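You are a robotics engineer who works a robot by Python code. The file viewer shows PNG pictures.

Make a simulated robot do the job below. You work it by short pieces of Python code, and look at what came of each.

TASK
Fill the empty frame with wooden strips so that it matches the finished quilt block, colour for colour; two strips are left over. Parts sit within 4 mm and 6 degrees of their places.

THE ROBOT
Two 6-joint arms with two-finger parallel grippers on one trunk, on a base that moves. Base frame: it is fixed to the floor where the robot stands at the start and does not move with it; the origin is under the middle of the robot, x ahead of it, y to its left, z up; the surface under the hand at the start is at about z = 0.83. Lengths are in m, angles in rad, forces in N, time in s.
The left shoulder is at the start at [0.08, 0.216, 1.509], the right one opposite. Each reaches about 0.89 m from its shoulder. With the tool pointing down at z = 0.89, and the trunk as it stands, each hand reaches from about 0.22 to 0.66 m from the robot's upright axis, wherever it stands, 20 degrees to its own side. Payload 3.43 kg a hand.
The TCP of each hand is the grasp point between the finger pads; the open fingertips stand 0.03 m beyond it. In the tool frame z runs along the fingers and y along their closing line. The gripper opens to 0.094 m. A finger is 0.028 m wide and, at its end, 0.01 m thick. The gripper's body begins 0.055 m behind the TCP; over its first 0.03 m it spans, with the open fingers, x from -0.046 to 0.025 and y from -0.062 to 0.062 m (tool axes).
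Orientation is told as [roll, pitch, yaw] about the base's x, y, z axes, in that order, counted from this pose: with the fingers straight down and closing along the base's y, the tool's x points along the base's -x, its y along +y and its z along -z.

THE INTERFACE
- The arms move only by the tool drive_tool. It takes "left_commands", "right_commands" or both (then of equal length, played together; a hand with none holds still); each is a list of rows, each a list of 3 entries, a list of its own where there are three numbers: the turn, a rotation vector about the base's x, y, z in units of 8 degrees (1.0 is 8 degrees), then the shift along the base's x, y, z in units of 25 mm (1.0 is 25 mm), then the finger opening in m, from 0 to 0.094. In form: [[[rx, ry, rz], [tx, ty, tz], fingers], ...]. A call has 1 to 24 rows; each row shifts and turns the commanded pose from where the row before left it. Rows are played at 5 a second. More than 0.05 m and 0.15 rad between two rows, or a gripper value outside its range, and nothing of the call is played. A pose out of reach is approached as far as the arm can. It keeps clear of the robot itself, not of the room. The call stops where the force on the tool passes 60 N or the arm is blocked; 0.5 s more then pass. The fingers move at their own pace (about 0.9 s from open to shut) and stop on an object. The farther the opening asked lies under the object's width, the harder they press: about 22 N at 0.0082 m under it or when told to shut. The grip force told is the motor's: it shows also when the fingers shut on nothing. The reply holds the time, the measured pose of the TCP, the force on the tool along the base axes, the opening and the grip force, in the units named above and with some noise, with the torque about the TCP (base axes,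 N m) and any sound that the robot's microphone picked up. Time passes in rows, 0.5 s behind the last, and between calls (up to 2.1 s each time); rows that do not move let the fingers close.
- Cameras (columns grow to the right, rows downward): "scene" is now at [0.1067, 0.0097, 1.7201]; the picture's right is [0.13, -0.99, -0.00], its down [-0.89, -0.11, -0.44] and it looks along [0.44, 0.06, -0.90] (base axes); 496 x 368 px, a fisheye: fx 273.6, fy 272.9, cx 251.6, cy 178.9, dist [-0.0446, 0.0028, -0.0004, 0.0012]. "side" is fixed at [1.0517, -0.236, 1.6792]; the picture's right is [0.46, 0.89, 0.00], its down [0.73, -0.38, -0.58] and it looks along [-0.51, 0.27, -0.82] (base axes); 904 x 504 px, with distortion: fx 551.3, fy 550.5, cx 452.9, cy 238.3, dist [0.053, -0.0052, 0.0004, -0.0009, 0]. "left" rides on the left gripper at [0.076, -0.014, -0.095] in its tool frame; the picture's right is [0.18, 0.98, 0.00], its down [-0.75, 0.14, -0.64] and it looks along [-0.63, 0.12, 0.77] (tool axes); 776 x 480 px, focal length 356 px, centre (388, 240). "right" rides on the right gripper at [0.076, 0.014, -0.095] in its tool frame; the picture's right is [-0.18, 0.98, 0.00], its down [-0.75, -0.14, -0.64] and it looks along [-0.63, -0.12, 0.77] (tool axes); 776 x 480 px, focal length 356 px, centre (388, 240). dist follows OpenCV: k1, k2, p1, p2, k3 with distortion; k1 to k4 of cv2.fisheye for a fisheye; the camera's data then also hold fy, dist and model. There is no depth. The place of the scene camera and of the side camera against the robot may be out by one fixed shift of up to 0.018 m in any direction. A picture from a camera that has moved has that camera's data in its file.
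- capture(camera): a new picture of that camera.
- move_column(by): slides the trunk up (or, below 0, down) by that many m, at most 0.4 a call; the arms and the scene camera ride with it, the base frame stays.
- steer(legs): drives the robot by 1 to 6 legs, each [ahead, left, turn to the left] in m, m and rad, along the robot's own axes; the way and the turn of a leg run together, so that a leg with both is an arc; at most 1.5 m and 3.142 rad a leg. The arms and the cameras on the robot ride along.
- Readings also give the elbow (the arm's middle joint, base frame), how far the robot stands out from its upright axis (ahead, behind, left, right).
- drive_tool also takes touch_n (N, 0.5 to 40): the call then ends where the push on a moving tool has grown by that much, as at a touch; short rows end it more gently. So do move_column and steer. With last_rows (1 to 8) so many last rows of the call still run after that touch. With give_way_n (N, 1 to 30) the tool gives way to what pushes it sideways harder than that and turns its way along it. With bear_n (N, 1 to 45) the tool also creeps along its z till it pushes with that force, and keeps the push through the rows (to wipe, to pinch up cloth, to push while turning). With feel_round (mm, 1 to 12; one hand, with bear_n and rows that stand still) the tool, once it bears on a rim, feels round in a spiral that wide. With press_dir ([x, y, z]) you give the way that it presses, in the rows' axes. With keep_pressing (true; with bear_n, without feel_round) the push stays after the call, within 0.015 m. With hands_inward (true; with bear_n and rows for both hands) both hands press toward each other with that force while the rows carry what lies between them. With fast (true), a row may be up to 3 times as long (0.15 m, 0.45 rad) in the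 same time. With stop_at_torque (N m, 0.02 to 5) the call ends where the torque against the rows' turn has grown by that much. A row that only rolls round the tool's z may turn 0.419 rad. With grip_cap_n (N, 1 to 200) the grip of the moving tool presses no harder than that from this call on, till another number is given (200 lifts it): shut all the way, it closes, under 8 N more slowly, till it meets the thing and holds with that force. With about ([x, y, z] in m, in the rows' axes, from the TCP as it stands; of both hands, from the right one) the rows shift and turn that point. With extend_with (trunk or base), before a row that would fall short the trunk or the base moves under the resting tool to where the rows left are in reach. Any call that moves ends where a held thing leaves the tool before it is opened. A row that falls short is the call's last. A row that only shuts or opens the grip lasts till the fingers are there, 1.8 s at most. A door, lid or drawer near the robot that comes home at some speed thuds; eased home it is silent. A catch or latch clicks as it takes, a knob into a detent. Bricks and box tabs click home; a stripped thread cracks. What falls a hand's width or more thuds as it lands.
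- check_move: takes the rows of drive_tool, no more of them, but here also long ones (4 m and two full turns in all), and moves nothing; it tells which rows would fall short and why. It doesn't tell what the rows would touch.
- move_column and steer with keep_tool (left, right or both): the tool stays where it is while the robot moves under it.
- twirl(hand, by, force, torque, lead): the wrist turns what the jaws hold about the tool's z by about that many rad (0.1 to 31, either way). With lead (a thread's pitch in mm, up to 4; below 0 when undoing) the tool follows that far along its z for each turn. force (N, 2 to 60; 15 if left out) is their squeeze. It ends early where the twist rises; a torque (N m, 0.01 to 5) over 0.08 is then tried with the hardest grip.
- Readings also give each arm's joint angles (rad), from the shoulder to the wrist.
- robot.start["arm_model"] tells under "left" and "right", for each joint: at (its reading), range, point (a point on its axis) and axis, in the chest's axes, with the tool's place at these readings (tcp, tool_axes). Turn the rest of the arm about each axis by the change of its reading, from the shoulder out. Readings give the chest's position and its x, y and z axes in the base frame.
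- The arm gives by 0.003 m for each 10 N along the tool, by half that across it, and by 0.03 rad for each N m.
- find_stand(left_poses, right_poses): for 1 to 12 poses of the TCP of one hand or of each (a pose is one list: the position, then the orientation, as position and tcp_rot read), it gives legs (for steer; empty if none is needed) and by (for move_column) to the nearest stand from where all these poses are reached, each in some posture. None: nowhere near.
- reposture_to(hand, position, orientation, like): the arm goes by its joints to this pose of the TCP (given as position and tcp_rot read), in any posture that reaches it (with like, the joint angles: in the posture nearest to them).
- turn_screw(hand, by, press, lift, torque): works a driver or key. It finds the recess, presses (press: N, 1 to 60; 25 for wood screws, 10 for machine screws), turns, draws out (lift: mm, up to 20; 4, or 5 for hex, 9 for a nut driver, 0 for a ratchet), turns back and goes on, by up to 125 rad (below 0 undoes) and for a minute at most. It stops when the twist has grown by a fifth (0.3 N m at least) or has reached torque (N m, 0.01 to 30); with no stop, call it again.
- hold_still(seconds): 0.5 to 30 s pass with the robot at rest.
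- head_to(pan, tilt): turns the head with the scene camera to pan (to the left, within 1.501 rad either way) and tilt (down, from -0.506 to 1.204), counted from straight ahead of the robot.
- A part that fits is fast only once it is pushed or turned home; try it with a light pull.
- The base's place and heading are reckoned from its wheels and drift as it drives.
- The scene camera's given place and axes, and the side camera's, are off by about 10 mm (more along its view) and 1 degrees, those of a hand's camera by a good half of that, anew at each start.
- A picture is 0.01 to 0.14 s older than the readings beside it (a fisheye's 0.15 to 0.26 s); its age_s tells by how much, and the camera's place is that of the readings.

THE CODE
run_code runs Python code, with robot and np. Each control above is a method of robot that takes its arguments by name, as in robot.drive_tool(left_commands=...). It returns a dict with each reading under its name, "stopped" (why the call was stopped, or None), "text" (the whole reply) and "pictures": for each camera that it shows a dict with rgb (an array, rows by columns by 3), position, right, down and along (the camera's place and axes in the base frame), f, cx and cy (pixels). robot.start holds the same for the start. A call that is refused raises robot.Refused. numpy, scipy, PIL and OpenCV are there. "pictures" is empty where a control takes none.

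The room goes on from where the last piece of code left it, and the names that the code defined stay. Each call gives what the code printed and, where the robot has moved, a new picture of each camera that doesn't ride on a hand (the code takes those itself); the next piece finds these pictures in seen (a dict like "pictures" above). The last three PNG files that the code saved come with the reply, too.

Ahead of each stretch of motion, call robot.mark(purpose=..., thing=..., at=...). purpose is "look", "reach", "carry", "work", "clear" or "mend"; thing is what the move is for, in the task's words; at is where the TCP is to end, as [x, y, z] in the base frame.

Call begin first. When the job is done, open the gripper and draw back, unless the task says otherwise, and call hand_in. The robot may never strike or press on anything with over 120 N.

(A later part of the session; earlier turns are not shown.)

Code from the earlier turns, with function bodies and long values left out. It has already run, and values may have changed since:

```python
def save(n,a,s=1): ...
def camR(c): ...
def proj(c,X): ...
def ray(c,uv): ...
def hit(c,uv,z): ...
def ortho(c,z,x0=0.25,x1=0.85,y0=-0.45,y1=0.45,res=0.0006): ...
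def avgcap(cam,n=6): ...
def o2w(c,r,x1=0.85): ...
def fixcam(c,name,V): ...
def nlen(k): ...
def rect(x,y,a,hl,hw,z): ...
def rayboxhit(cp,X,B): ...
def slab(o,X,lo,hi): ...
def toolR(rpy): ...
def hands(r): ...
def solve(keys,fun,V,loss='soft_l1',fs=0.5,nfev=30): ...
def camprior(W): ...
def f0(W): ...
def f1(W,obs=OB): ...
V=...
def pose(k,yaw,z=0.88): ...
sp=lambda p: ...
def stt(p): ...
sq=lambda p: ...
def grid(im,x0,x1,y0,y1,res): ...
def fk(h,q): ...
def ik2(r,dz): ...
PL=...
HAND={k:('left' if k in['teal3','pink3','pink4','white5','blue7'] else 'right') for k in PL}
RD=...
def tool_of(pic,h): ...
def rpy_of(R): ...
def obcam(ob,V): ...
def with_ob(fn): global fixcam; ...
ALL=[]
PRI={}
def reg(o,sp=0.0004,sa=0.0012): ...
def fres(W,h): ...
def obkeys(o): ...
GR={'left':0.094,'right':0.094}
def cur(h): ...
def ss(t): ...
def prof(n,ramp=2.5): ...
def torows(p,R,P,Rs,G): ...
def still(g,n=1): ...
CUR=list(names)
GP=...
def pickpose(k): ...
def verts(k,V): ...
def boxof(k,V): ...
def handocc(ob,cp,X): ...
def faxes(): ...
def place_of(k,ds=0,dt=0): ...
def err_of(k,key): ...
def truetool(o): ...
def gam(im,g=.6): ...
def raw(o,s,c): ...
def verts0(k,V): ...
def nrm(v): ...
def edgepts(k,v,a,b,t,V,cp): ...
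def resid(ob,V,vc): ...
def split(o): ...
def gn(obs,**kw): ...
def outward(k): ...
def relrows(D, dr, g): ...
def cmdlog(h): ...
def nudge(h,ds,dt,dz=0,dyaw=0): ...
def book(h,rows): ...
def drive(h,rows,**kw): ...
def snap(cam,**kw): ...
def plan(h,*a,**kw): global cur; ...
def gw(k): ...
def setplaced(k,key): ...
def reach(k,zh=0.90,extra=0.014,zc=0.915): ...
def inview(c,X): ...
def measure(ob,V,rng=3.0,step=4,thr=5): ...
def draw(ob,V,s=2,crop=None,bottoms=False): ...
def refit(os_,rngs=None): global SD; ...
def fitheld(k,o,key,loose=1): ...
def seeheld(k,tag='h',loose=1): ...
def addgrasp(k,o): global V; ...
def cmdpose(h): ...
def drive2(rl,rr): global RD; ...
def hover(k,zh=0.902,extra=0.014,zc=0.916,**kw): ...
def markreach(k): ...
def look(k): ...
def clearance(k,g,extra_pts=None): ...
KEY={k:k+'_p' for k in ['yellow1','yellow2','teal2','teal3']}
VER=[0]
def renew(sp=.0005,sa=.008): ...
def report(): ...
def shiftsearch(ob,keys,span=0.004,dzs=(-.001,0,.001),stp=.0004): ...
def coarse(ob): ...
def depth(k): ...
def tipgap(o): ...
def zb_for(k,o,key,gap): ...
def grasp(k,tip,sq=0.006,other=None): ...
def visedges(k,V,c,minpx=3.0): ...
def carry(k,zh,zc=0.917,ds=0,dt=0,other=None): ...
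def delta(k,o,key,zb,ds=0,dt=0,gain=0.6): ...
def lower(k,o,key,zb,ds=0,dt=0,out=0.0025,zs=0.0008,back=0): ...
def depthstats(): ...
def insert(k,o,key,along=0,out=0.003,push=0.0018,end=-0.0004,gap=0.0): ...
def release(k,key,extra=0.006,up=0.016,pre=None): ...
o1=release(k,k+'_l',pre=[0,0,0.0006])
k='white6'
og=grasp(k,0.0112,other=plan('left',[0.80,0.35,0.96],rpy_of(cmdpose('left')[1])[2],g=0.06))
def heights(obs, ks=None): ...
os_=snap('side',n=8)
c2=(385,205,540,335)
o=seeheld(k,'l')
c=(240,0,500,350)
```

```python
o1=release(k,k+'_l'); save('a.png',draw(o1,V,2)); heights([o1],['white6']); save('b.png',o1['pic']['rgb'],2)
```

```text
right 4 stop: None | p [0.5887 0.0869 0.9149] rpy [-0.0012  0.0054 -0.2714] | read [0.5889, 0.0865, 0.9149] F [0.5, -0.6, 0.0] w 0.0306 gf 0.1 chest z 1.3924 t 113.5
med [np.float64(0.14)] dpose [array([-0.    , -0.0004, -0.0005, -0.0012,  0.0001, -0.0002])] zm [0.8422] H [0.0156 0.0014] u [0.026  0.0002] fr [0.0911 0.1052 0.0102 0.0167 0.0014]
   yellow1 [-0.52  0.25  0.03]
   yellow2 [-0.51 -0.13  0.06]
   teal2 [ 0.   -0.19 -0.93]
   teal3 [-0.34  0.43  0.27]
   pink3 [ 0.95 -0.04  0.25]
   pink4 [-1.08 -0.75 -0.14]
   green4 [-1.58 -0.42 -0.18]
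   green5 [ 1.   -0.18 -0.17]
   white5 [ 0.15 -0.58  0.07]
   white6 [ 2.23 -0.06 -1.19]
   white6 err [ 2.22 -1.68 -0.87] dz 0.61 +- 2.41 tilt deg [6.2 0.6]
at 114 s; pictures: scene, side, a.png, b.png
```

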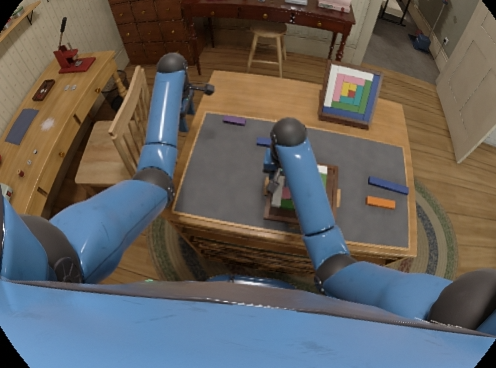

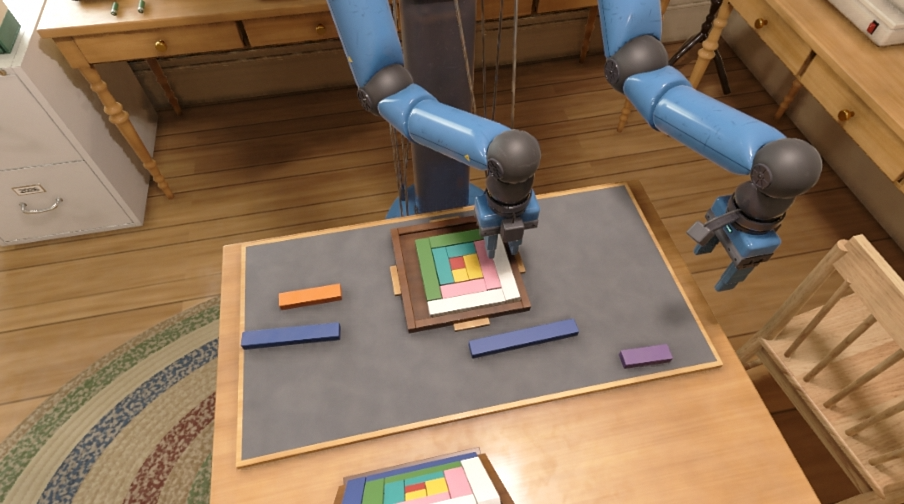

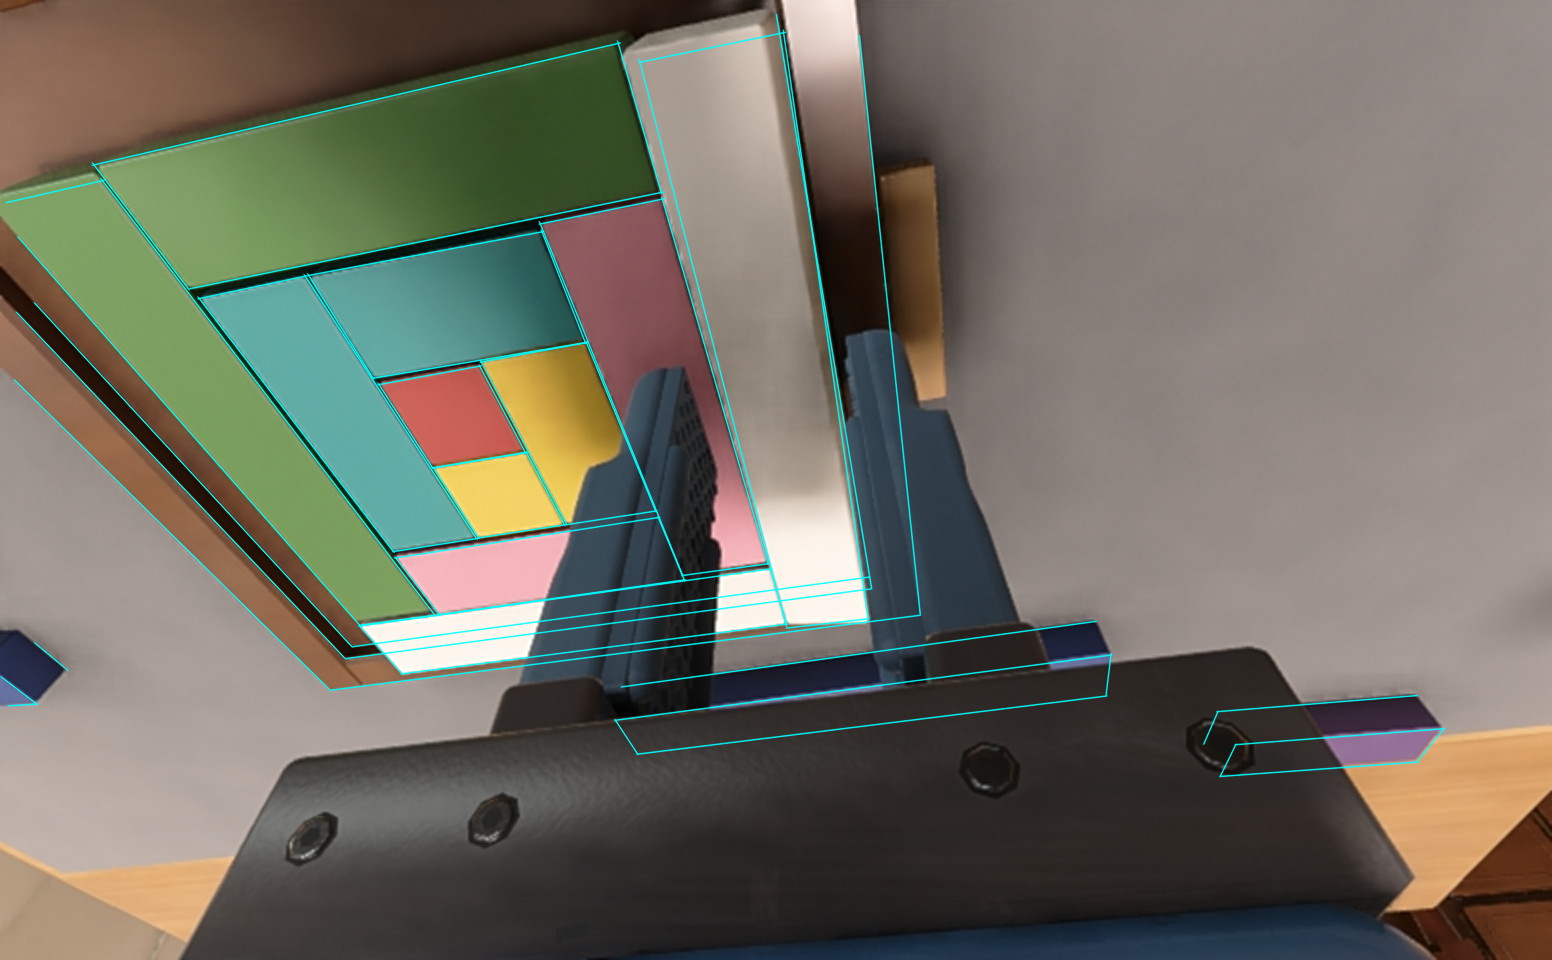

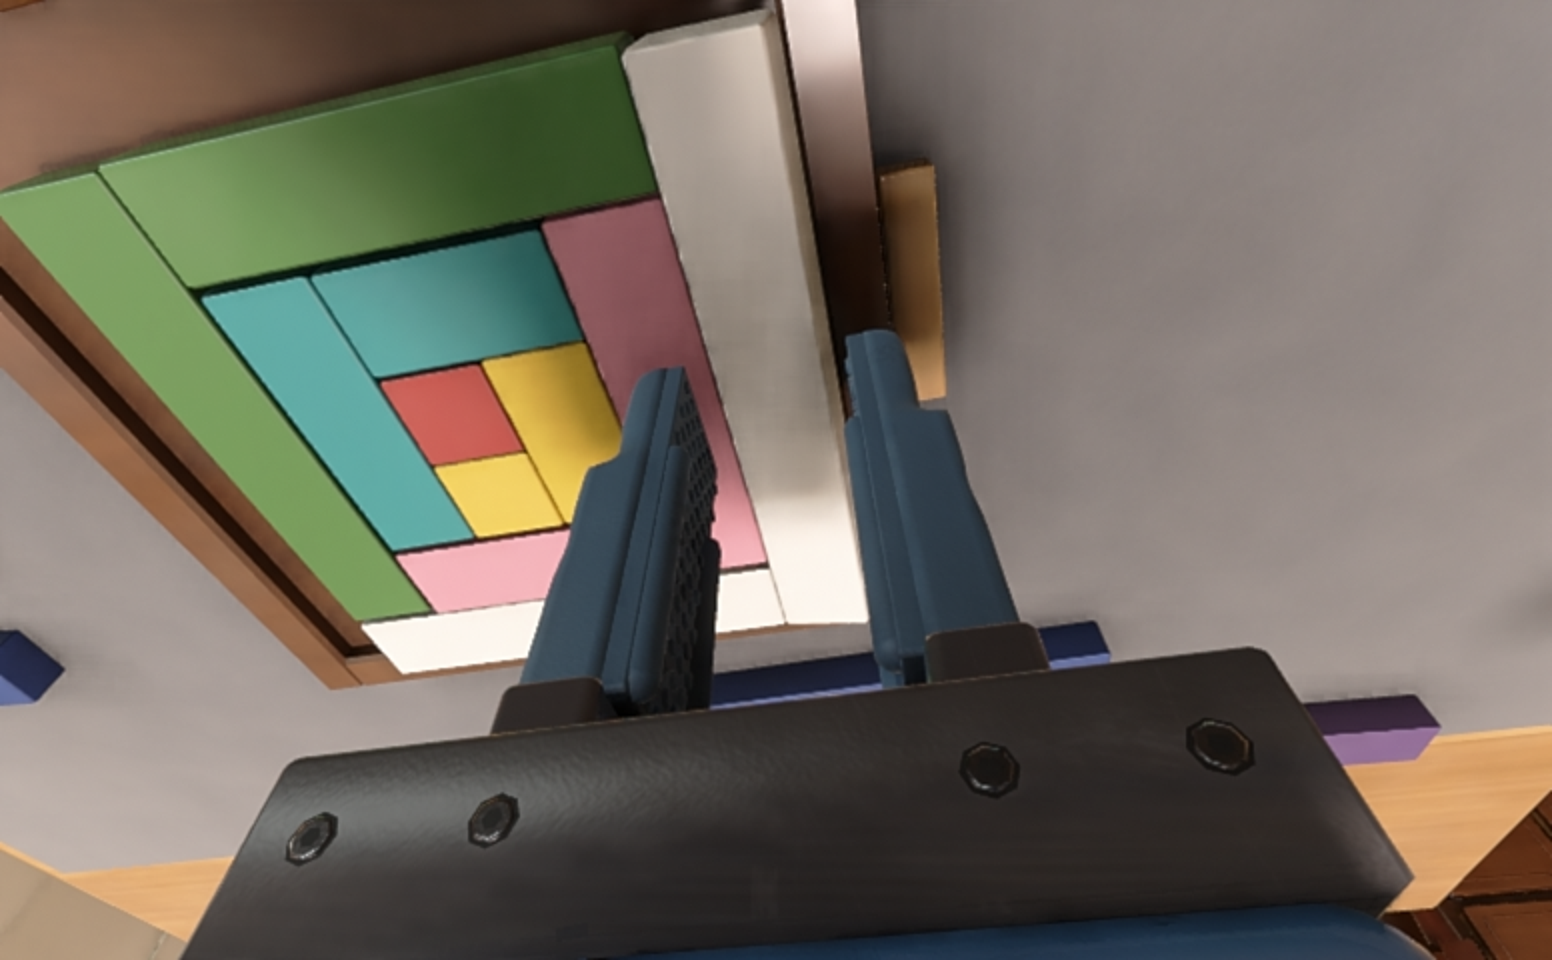

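```python
os_=snap('side',n=8); key=KEY['white6']; z0=V['zm'][0]+V['fr'][2]+V['H'][0]/2
xy,an=place_of('white6',0.0005,-0.0006); V[key]=np.r_[xy,an,z0+0.0014,0.1,0]; PRI[key]=(V[key].copy(),np.array([.002,.002,.01,.003,.1,.03]))
for rng in (4,3,2.5):
    measure(o1,V,rng=rng); measure(os_,V,rng=1.8); sd=gn([o1,os_],free=[key],extra=False)
print(err_of('white6',key),(V[key][3]-z0)*1e3,np.degrees(V[key][4:]),sd)
SD=gn(ALL)
c2=(440,215,540,335); save('c.png',np.hstack([draw(os_,V,7,c2),raw(os_,7,c2)])); c=(250,0,480,330); save('a.png',np.hstack([draw(o1,V,3,c),raw(o1,3,c)]))
```

```text
[ 0.3712 -0.3202 -0.0365] 1.408149808109993 [ 7.4158 -0.1635] {'white6_p': array([0.0009, 0.0005, 0.0077, 0.0012, 0.0211, 0.0171])}
at 114 s; pictures: c.png, a.png
```

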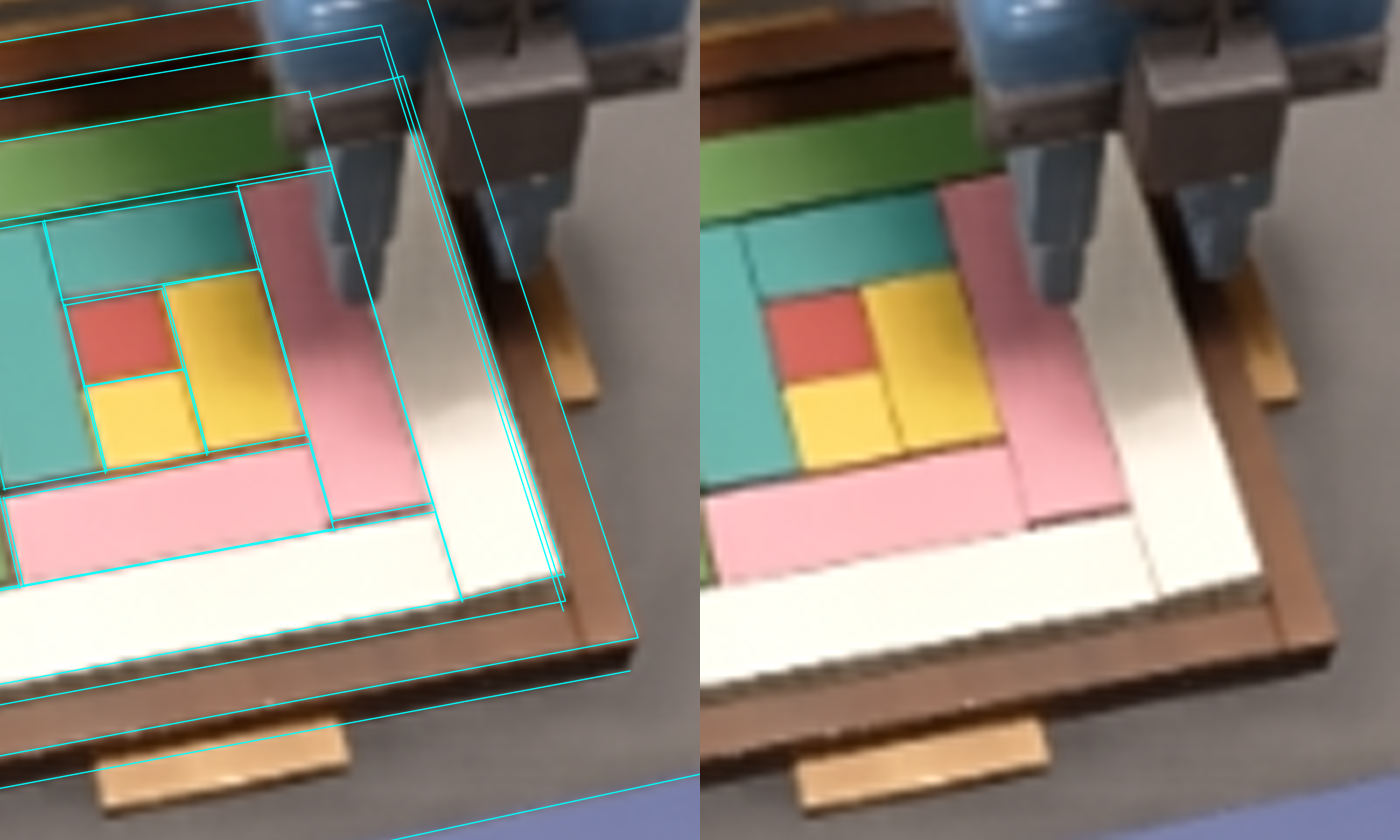

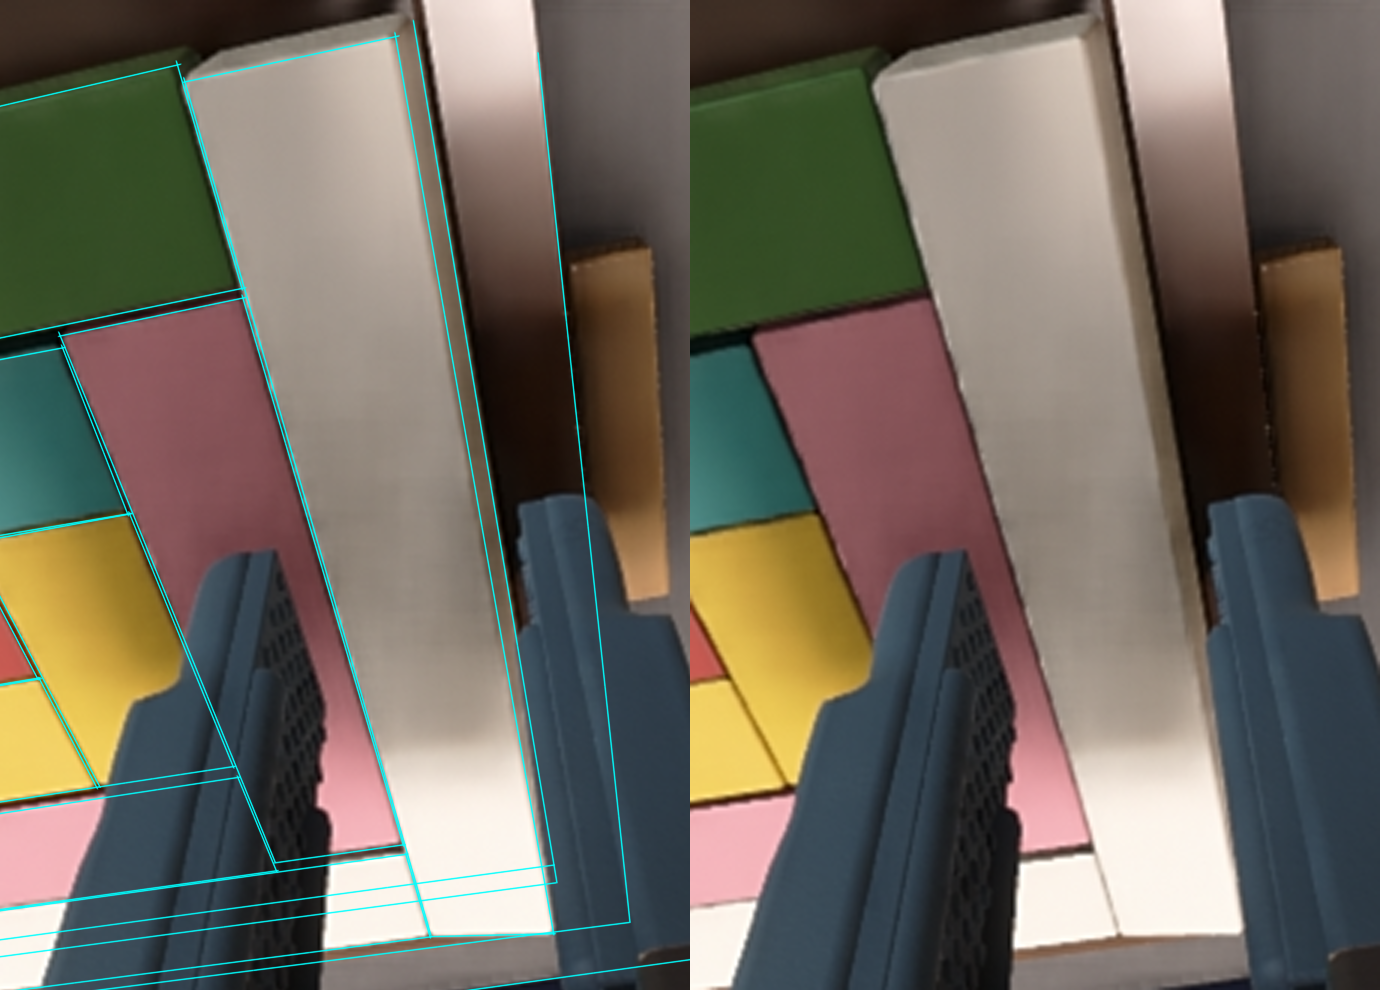

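```python
def press(k,outw=0.004,under=0.0015,along=0):
    h=HAND[k]; p,R=cmdpose(h); xy=place_of(k)[0]+outward(k)*outw+along*np.array([np.cos(place_of(k)[1]),np.sin(place_of(k)[1])]); z=V['zm'][0]+V['fr'][2]+V['H'][0]+V['fing'][2]
    robot.mark(purpose='work',thing=k[:-1]+' strip',at=[*map(float,xy),float(z)])
    d=np.r_[xy,z]-p; Z=lambda b:d+[0,0,b]
    rows=relrows([d*[.4,.4,.1],d*[.8,.8,.25],Z(.009),Z(.007),Z(.0055),Z(.004),Z(.002),Z(0),Z(-under)],[0,0,0],0.002)
    drive(h,rows+still(0.002,2))
press('white6')
```

```text
right 11 stop: None | p [0.6012 0.0849 0.8964] rpy [-0.0039  0.0031 -0.2713] | read [0.6011, 0.0852, 0.8977] F [-2.1, -0.4, 2.7] w 0.0018 gf 0.1 chest z 1.3924 t 115.8
at 116 s; pictures: scene, side
```

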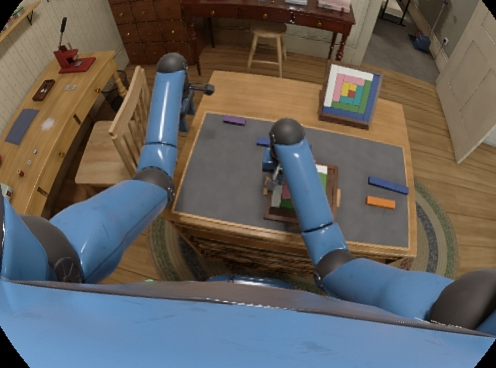

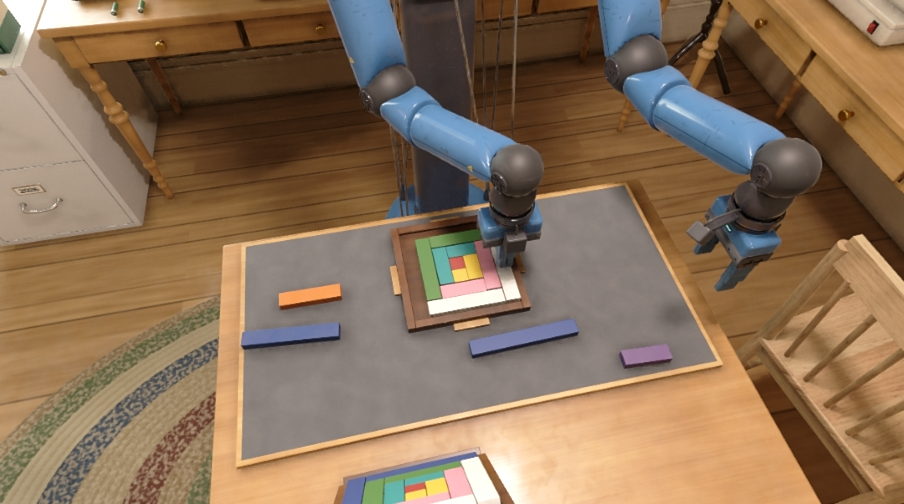

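```python
def flat(q):
    key=KEY[q]; V[key]=V[key][:3].copy(); PRI[key]=(V[key].copy(),np.array([.002,.002,.02]))
def renew(sp=.0005,sa=.008):
    VER[0]+=1
    for q,old in list(KEY.items()):
        new='%s_%d_p'%(q,VER[0]); V[new]=V[old][:3].copy(); PRI[new]=(V[new].copy(),np.array([sp,sp,sa])); CUR[CUR.index(old)]=new; KEY[q]=new
renew(.001,.01); o1=snap('right'); o1['contact']=True; o1['fresh']=list(KEY.values()); refit([o1]); os_=snap('side',n=8); measure(os_,V,rng=1.8); report(); heights([o1,os_],['white6','white5'])
save('c.png',np.hstack([draw(os_,V,7,c2),raw(os_,7,c2)])); save('a.png',draw(o1,V,2))
```

```text
med [np.float64(0.14)] dpose [array([-0.0004,  0.0012,  0.0012,  0.001 ,  0.0004, -0.0006])] zm [0.8422] H [0.0156 0.0014] u [0.026  0.0002] fr [0.0911 0.1052 0.0102 0.0167 0.0014]
   yellow1 [-0.58  0.36  0.01]
   yellow2 [-0.79 -0.    0.13]
   teal2 [-0.17  0.18 -0.41]
   teal3 [-0.35  0.52  0.21]
   pink3 [ 1.14 -0.07  0.21]
   pink4 [-1.07 -0.59  0.11]
   green4 [-1.46 -0.15 -0.14]
   green5 [ 1.07 -0.21 -0.25]
   white5 [ 0.26 -0.77 -0.03]
   white6 [ 0.53  0.08 -0.1 ]
   white6 err [ 0.47  0.03 -0.07] dz -0.19 +- 1.56 tilt deg [-0.  -0.2]
   white5 err [ 0.68 -1.16 -0.18] dz -0.42 +- 0.44 tilt deg [0.1 0.1]
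at 116 s; pictures: c.png, a.png
```

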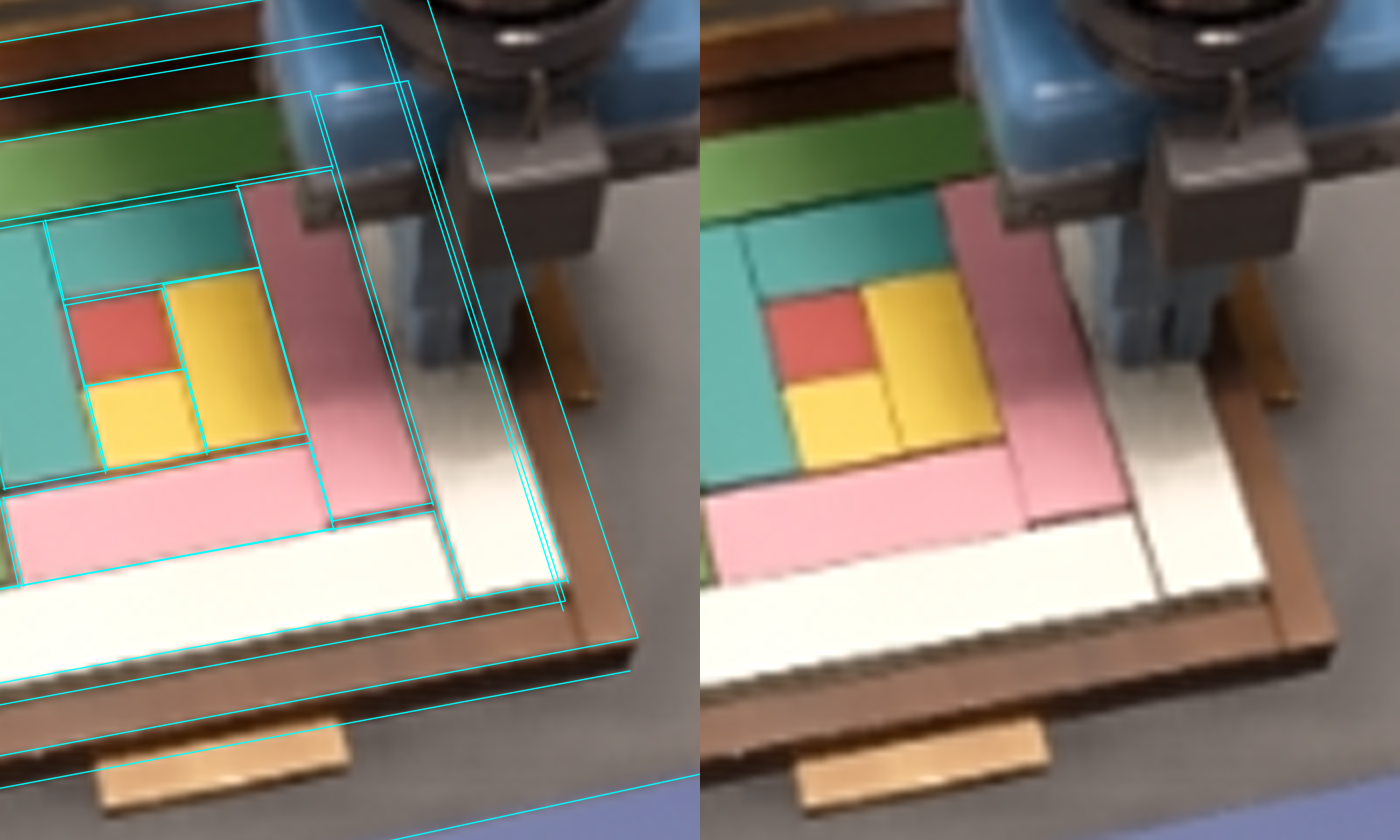

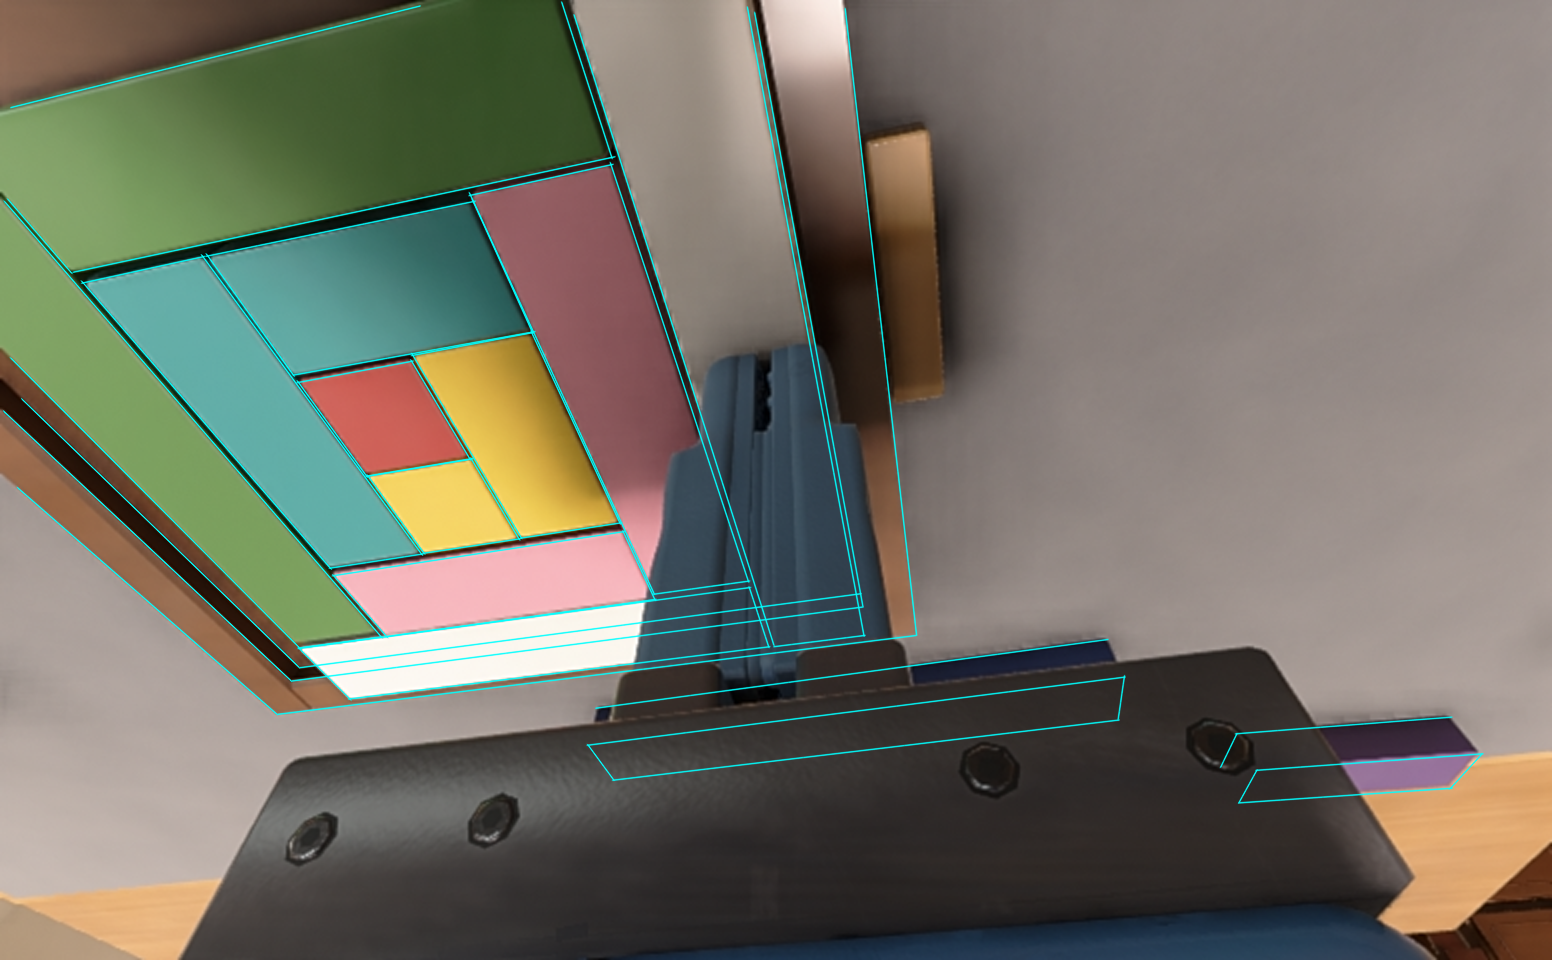

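```python
k='blue6'; markreach(k); drive('right',hover(k,zh=0.905,zc=0.918,nlift=2)); o=look(k); save('b.png',draw(o,V,2))
kk=KEY['green5']; V[kk]=V[kk]+np.r_[-0.002*faxes()[1],0]; PRI[kk]=(V[kk].copy(),np.array([.001,.001,.01])); o1['skip']=[kk]; measure(o1,V,rng=2.5); os_['M']=[]
os_=snap('side',n=8); measure(os_,V,rng=1.8); SD=gn(ALL); report(); c2=(385,205,540,335); save('c.png',np.hstack([draw(os_,V,5,c2),raw(os_,5,c2)]))
```

```text
right 15 stop: None | p [ 0.5543 -0.3044  0.9052] rpy [ 0.0021 -0.0045  1.1965] | read [0.554, -0.3038, 0.9062] F [1.0, -0.6, 0.5] w 0.039 gf 0.0 chest z 1.3924 t 119.6
med [np.float64(0.13)] dpose [array([-0.0002,  0.0006,  0.0009,  0.0015,  0.0004, -0.0011])] zm [0.8422] H [0.0156 0.0014] u [0.026  0.0002] fr [0.0911 0.1052 0.0102 0.0167 0.0014]
pick shift [ 0. -0.] 0.0004771343851879273 tool [-0.0002 -0.0005  0.9062] [ 0.0031 -0.0057 -0.0048]
   yellow1 [-0.43  0.34  0.01]
   yellow2 [-0.64 -0.03  0.13]
   teal2 [-0.03  0.15 -0.42]
   teal3 [-0.2   0.46  0.21]
   pink3 [ 1.35 -0.09  0.14]
   pink4 [-0.95 -0.56  0.17]
   green4 [-1.35 -0.18 -0.13]
   green5 [-0.75  0.63 -0.18]
   white5 [ 0.77 -0.78 -0.16]
   white6 [ 0.12  0.06 -0.11]
at 120 s; pictures: scene, side, b.png, c.png
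```

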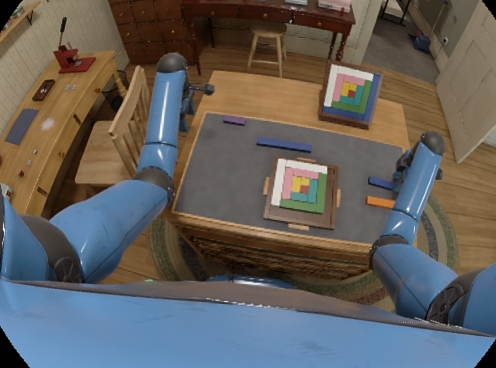

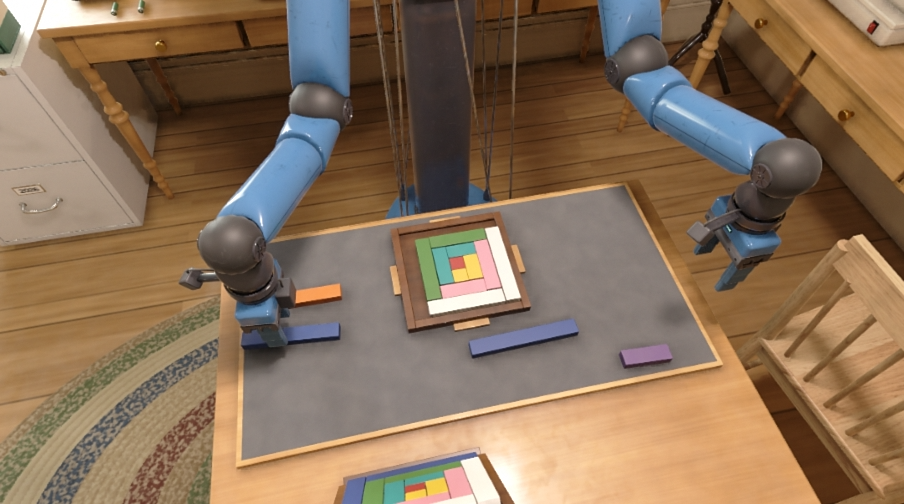

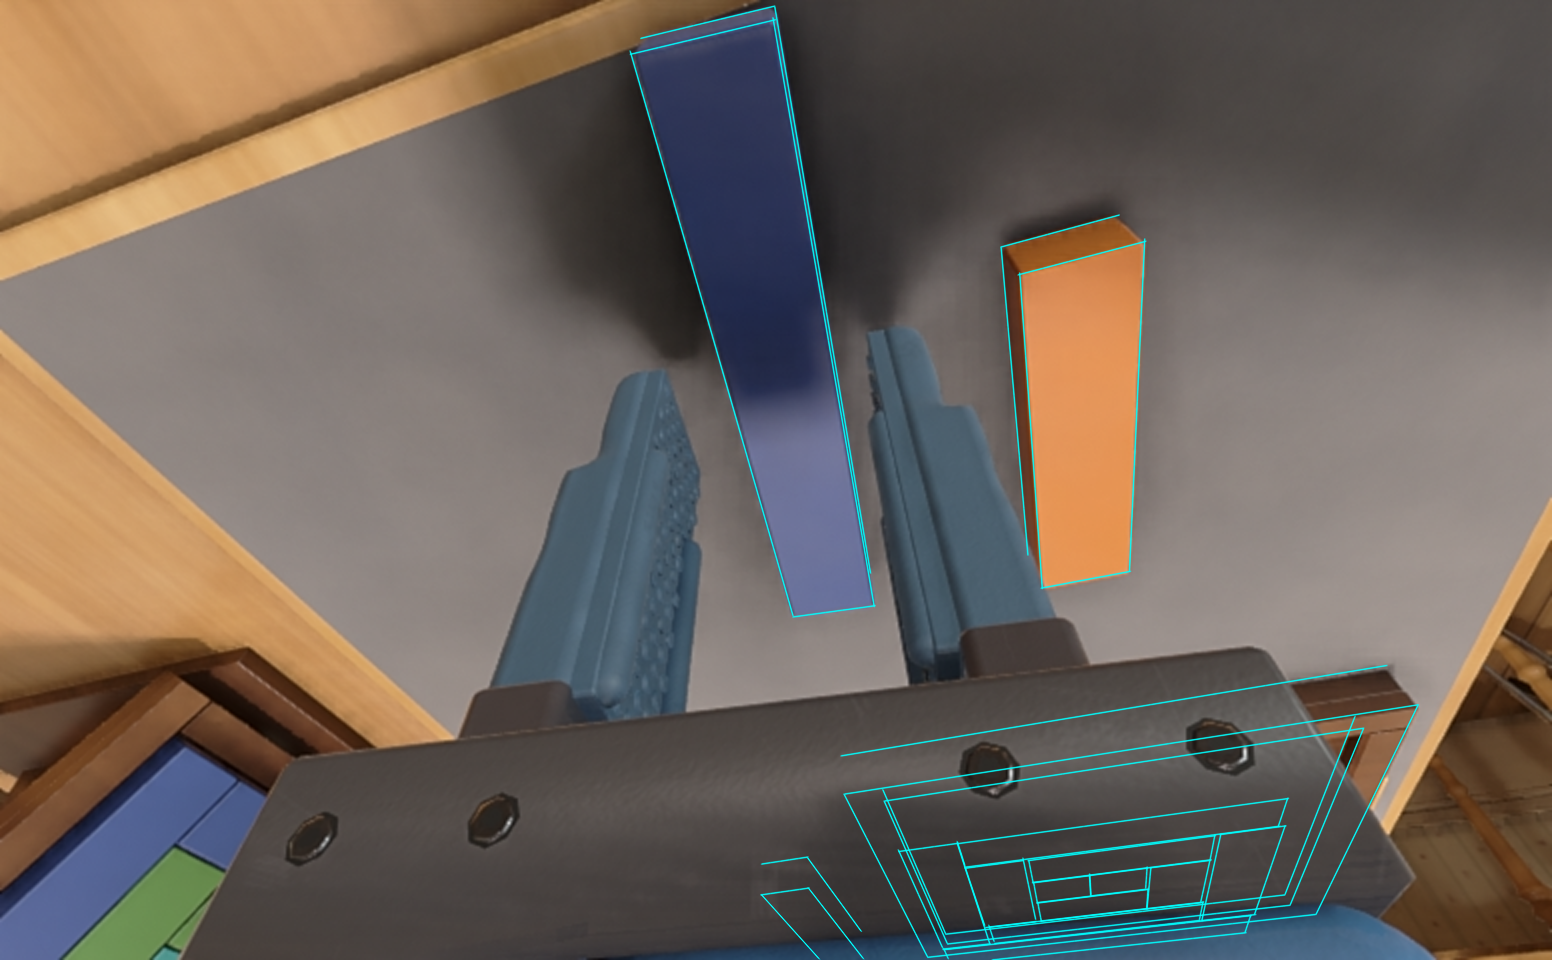

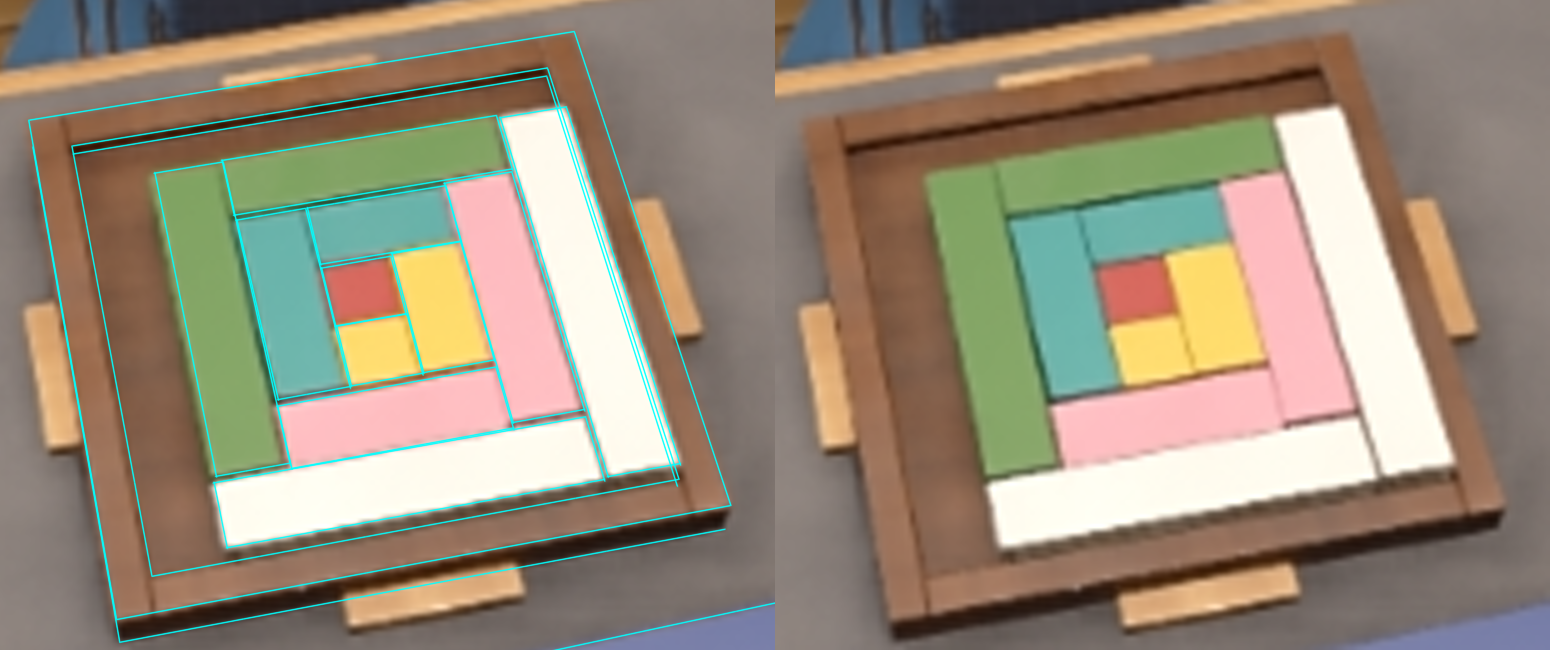

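```python
og=grasp(k,0.0110); carry(k,0.916,zc=0.922,ds=-0.004); o=seeheld(k); save('b.png',draw(o,V,2)); report()
```

```text
right 5 stop: None | p [ 0.5556 -0.3029  0.8827] rpy [0.0036 0.0016 1.2083] | read [0.5558, -0.3031, 0.8822] F [0.2, -0.1, 1.5] w 0.0248 gf 13.1 chest z 1.3924 t 121.6
med [np.float64(0.12)] dpose [array([-0.0006,  0.0001,  0.0002,  0.0004,  0.0005, -0.0008])] zm [0.8422] H [0.0156 0.0014] u [0.026  0.0002] fr [0.0911 0.1052 0.0102 0.0167 0.0014]
in hand (array([-0.0117,  0.0002,  0.0329]), np.float64(0.005825561091376663)) depth 0.005126280590729428 moved [0.0002 0.0003 0.0126] tool err [ 0.0008  0.0004 -0.0006] [0.0041 0.0014 0.0069]
right 13 stop: None | p [0.487  0.0348 0.9151] rpy [-0.0074  0.0008  1.2939] | read [0.4882, 0.0343, 0.9155] F [-0.1, 0.9, -0.2] w 0.0248 gf 13.7 chest z 1.3924 t 124.6
med [np.float64(0.21)] dpose [array([-0.0001, -0.0003, -0.0005, -0.0017, -0.0008, -0.0004])] zm [0.8422] H [0.0156 0.0014] u [0.026  0.0002] fr [0.0911 0.1052 0.0102 0.0167 0.0014]
held, as gripped: err [-4.1202  0.068  -0.1131] over floor 21.42 tilt [-0.0128  0.0009]
held, as seen:    err [-3.9859  0.0286 -0.542 ] over floor 21.44 tilt [-0.0145  0.0129]
   yellow1 [-0.47  0.25  0.06]
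   yellow2 [-0.68 -0.05  0.19]
   teal2 [-0.06  0.01 -0.59]
   teal3 [-0.5   0.32  0.39]
   pink3 [ 1.37 -0.23 -0.  ]
   pink4 [-1.08 -0.5   0.39]
   green4 [-1.48 -0.34 -0.17]
   green5 [-0.76  1.03 -0.01]
   white5 [ 0.5  -0.89 -0.07]
   white6 [-0.07 -0.02 -0.15]
at 125 s; pictures: scene, side, b.png
```

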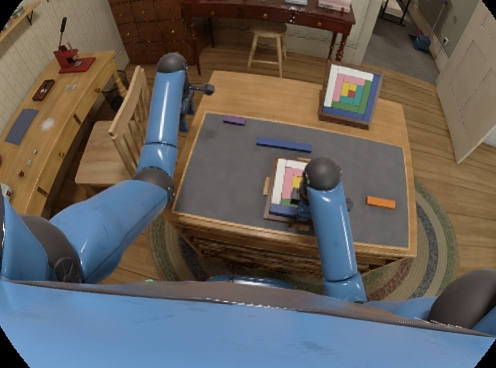

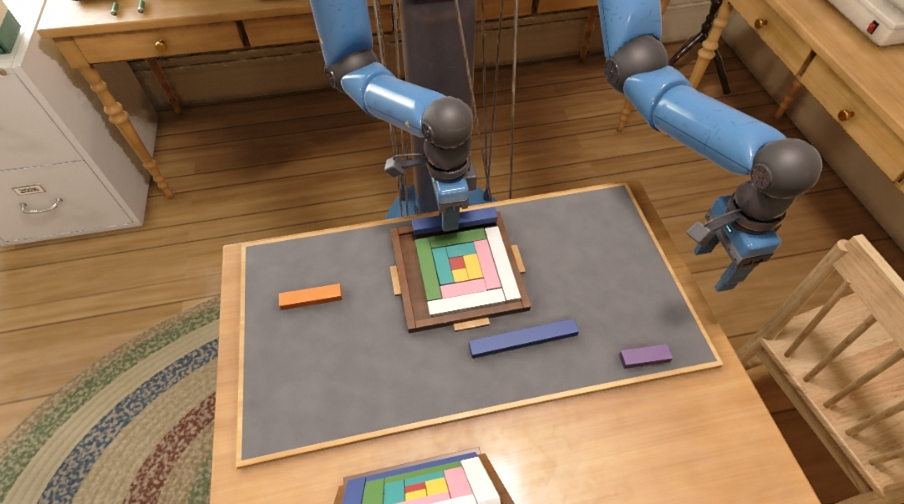

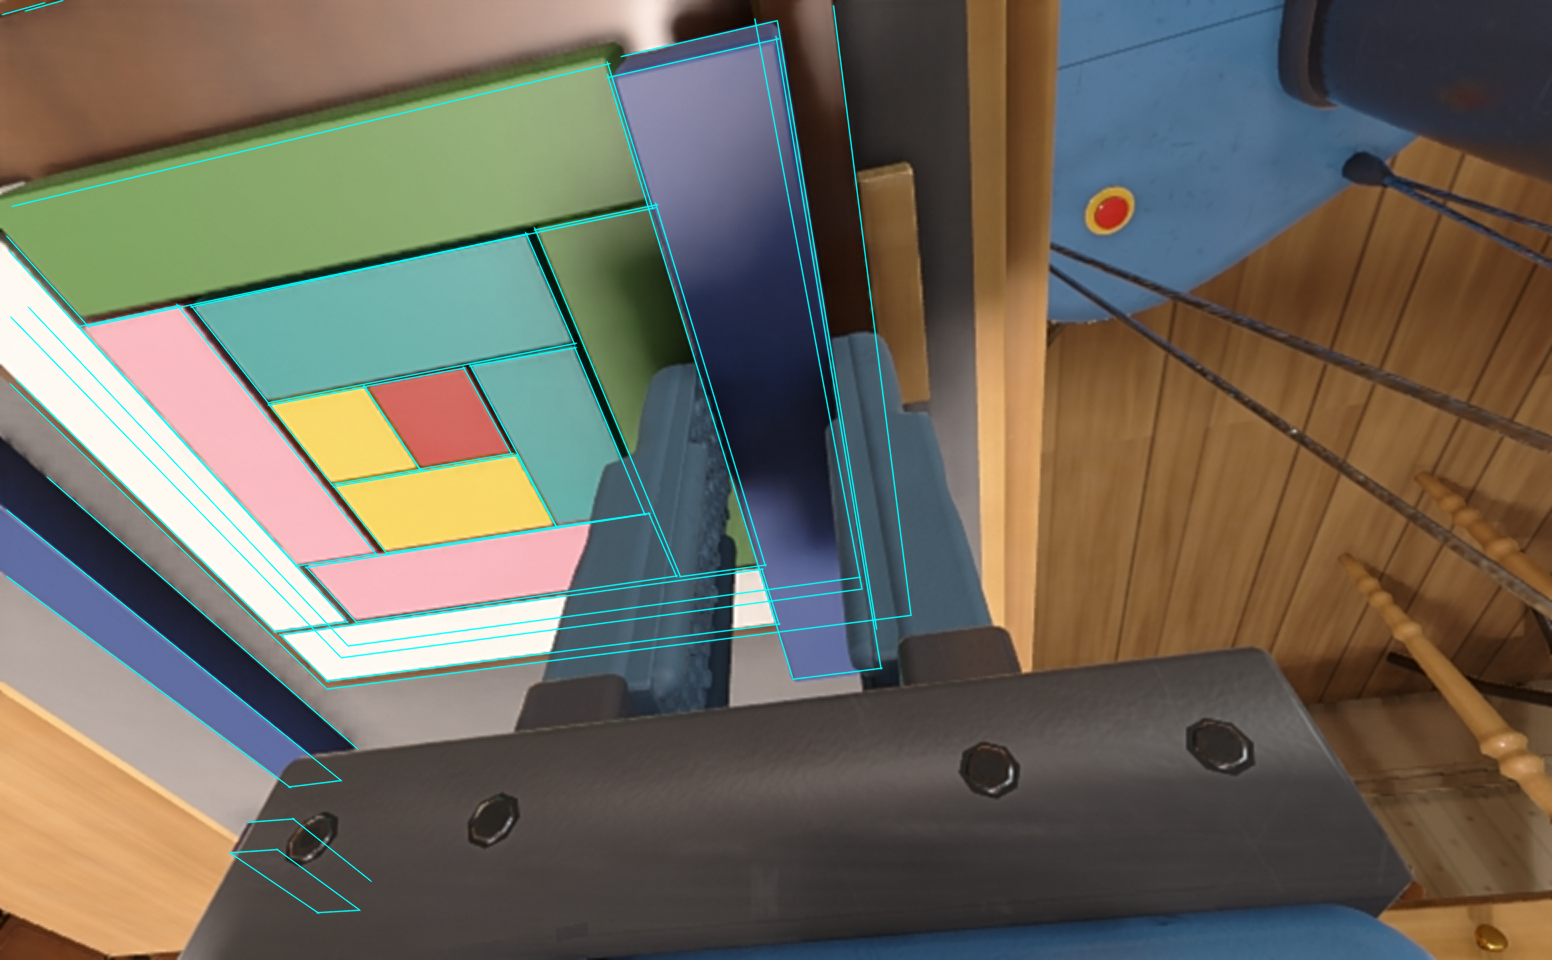

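```python
def reinit(q,ds,dt,dy=0):
    xy,an=place_of(q,ds,dt); kk=KEY[q]; V[kk]=np.r_[xy,V[kk][2]-np.radians(err_of(q,kk)[2]-dy)]; PRI[kk]=(V[kk].copy(),np.array([.0006,.0006,.01]))
reinit('green5',-.0008,-.0009,-.3); measure(os_,V,rng=1.8); fitheld(k,o,k+'_h'); print(err_of('green5',KEY['green5']))
def insert(k,o,key,along=0,out=0.003,push=0.0018,end=-0.0004,gap=0.0,final=True):
    h=HAND[k]; zb=zb_for(k,o,key,gap); hz=PL[k][2]; d,dr=delta(k,o,key,zb,0 if hz else along,along if hz else 0)
    u_=np.r_[outward(k),0]; xy=d*[1,1,0]; Z=lambda b:np.array([0,0,d[2]+b-zb])
    D=[(xy+u_*out)*.7+Z(.01)*.25,xy+u_*out+Z(.01)*.7,xy+u_*out*.8+Z(.0102),xy+Z(.0098),xy-u_*push+Z(.0093),xy-u_*push+Z(.0088)]
    D+=[xy+u_*(end-.0003)+Z(.0065),d+u_*end] if final else [xy+u_*end+Z(.0083)]
    drive(h,relrows(D,dr,GR[h])+still(GR[h],2))
insert(k,o,k+'_h',along=-0.0005,out=0.0042,push=0.0021,gap=0.0,end=-0.0008)
renew(.001,.01)
for q,ds in [('green4',.0006),('green5',.0006),('pink4',.0005),('teal2',.0006),('teal3',.0006),('yellow2',.0005)]:
    e=err_of(q,KEY[q]); reinit(q,ds,e[1]*1e-3,e[2]*.5)
o=seeheld(k,'l'); o['contact']=True; print('tip gap',tipgap(o),RD['right_ft_torque']); c=(240,0,500,350); save('a.png',gam(np.hstack([draw(o,V,3,c),raw(o,3,c)]))); report()
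```

```text
med [np.float64(0.21)] dpose [array([-0.0001, -0.0002, -0.0005, -0.0018, -0.0008, -0.0006])] zm [0.8422] H [0.0156 0.0014] u [0.026  0.0002] fr [0.0911 0.1052 0.0102 0.0167 0.0014]
held, as gripped: err [-4.1159  0.1225 -0.1234] over floor 21.40 tilt [-0.0128  0.001 ]
held, as seen:    err [-3.9814  0.083  -0.5522] over floor 21.42 tilt [-0.0145  0.0129]
[-0.6625 -0.8318 -0.0868]
right 10 stop: None | p [0.4933 0.0319 0.8991] rpy [0.0014 0.0012 1.3029] | read [0.4931, 0.0318, 0.8986] F [0.1, -0.3, -0.5] w 0.0248 gf 13.2 chest z 1.3924 t 126.7
med [np.float64(0.2)] dpose [array([-0.0013, -0.0004, -0.0007, -0.0009,  0.0001, -0.0015])] zm [0.8422] H [0.0155 0.0014] u [0.026  0.0002] fr [0.0911 0.1052 0.0102 0.0167 0.0014]
held, as gripped: err [ 1.1095 -1.4517  0.3368] over floor 5.13 tilt [-0.0028  0.0007]
held, as seen:    err [ 1.2061 -1.4802  0.1003] over floor 5.15 tilt [-0.0032  0.0094]
tip gap 0.07043122167524514 [-0.01, -0.01, -0.01]
   yellow1 [-0.69 -0.51 -0.01]
   yellow2 [-0.38 -0.19  0.21]
   teal2 [ 0.26 -0.44 -0.6 ]
   teal3 [ 1.17 -0.16  0.67]
   pink3 [ 1.13 -0.56 -0.04]
   pink4 [ 1.14 -0.13  0.51]
   green4 [ 1.38 -0.77  0.06]
   green5 [ 0.87 -1.07  0.15]
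   white5 [ 0.25 -1.34 -0.13]
   white6 [ 0.37 -0.39 -0.12]
at 127 s; pictures: scene, side, a.png
```

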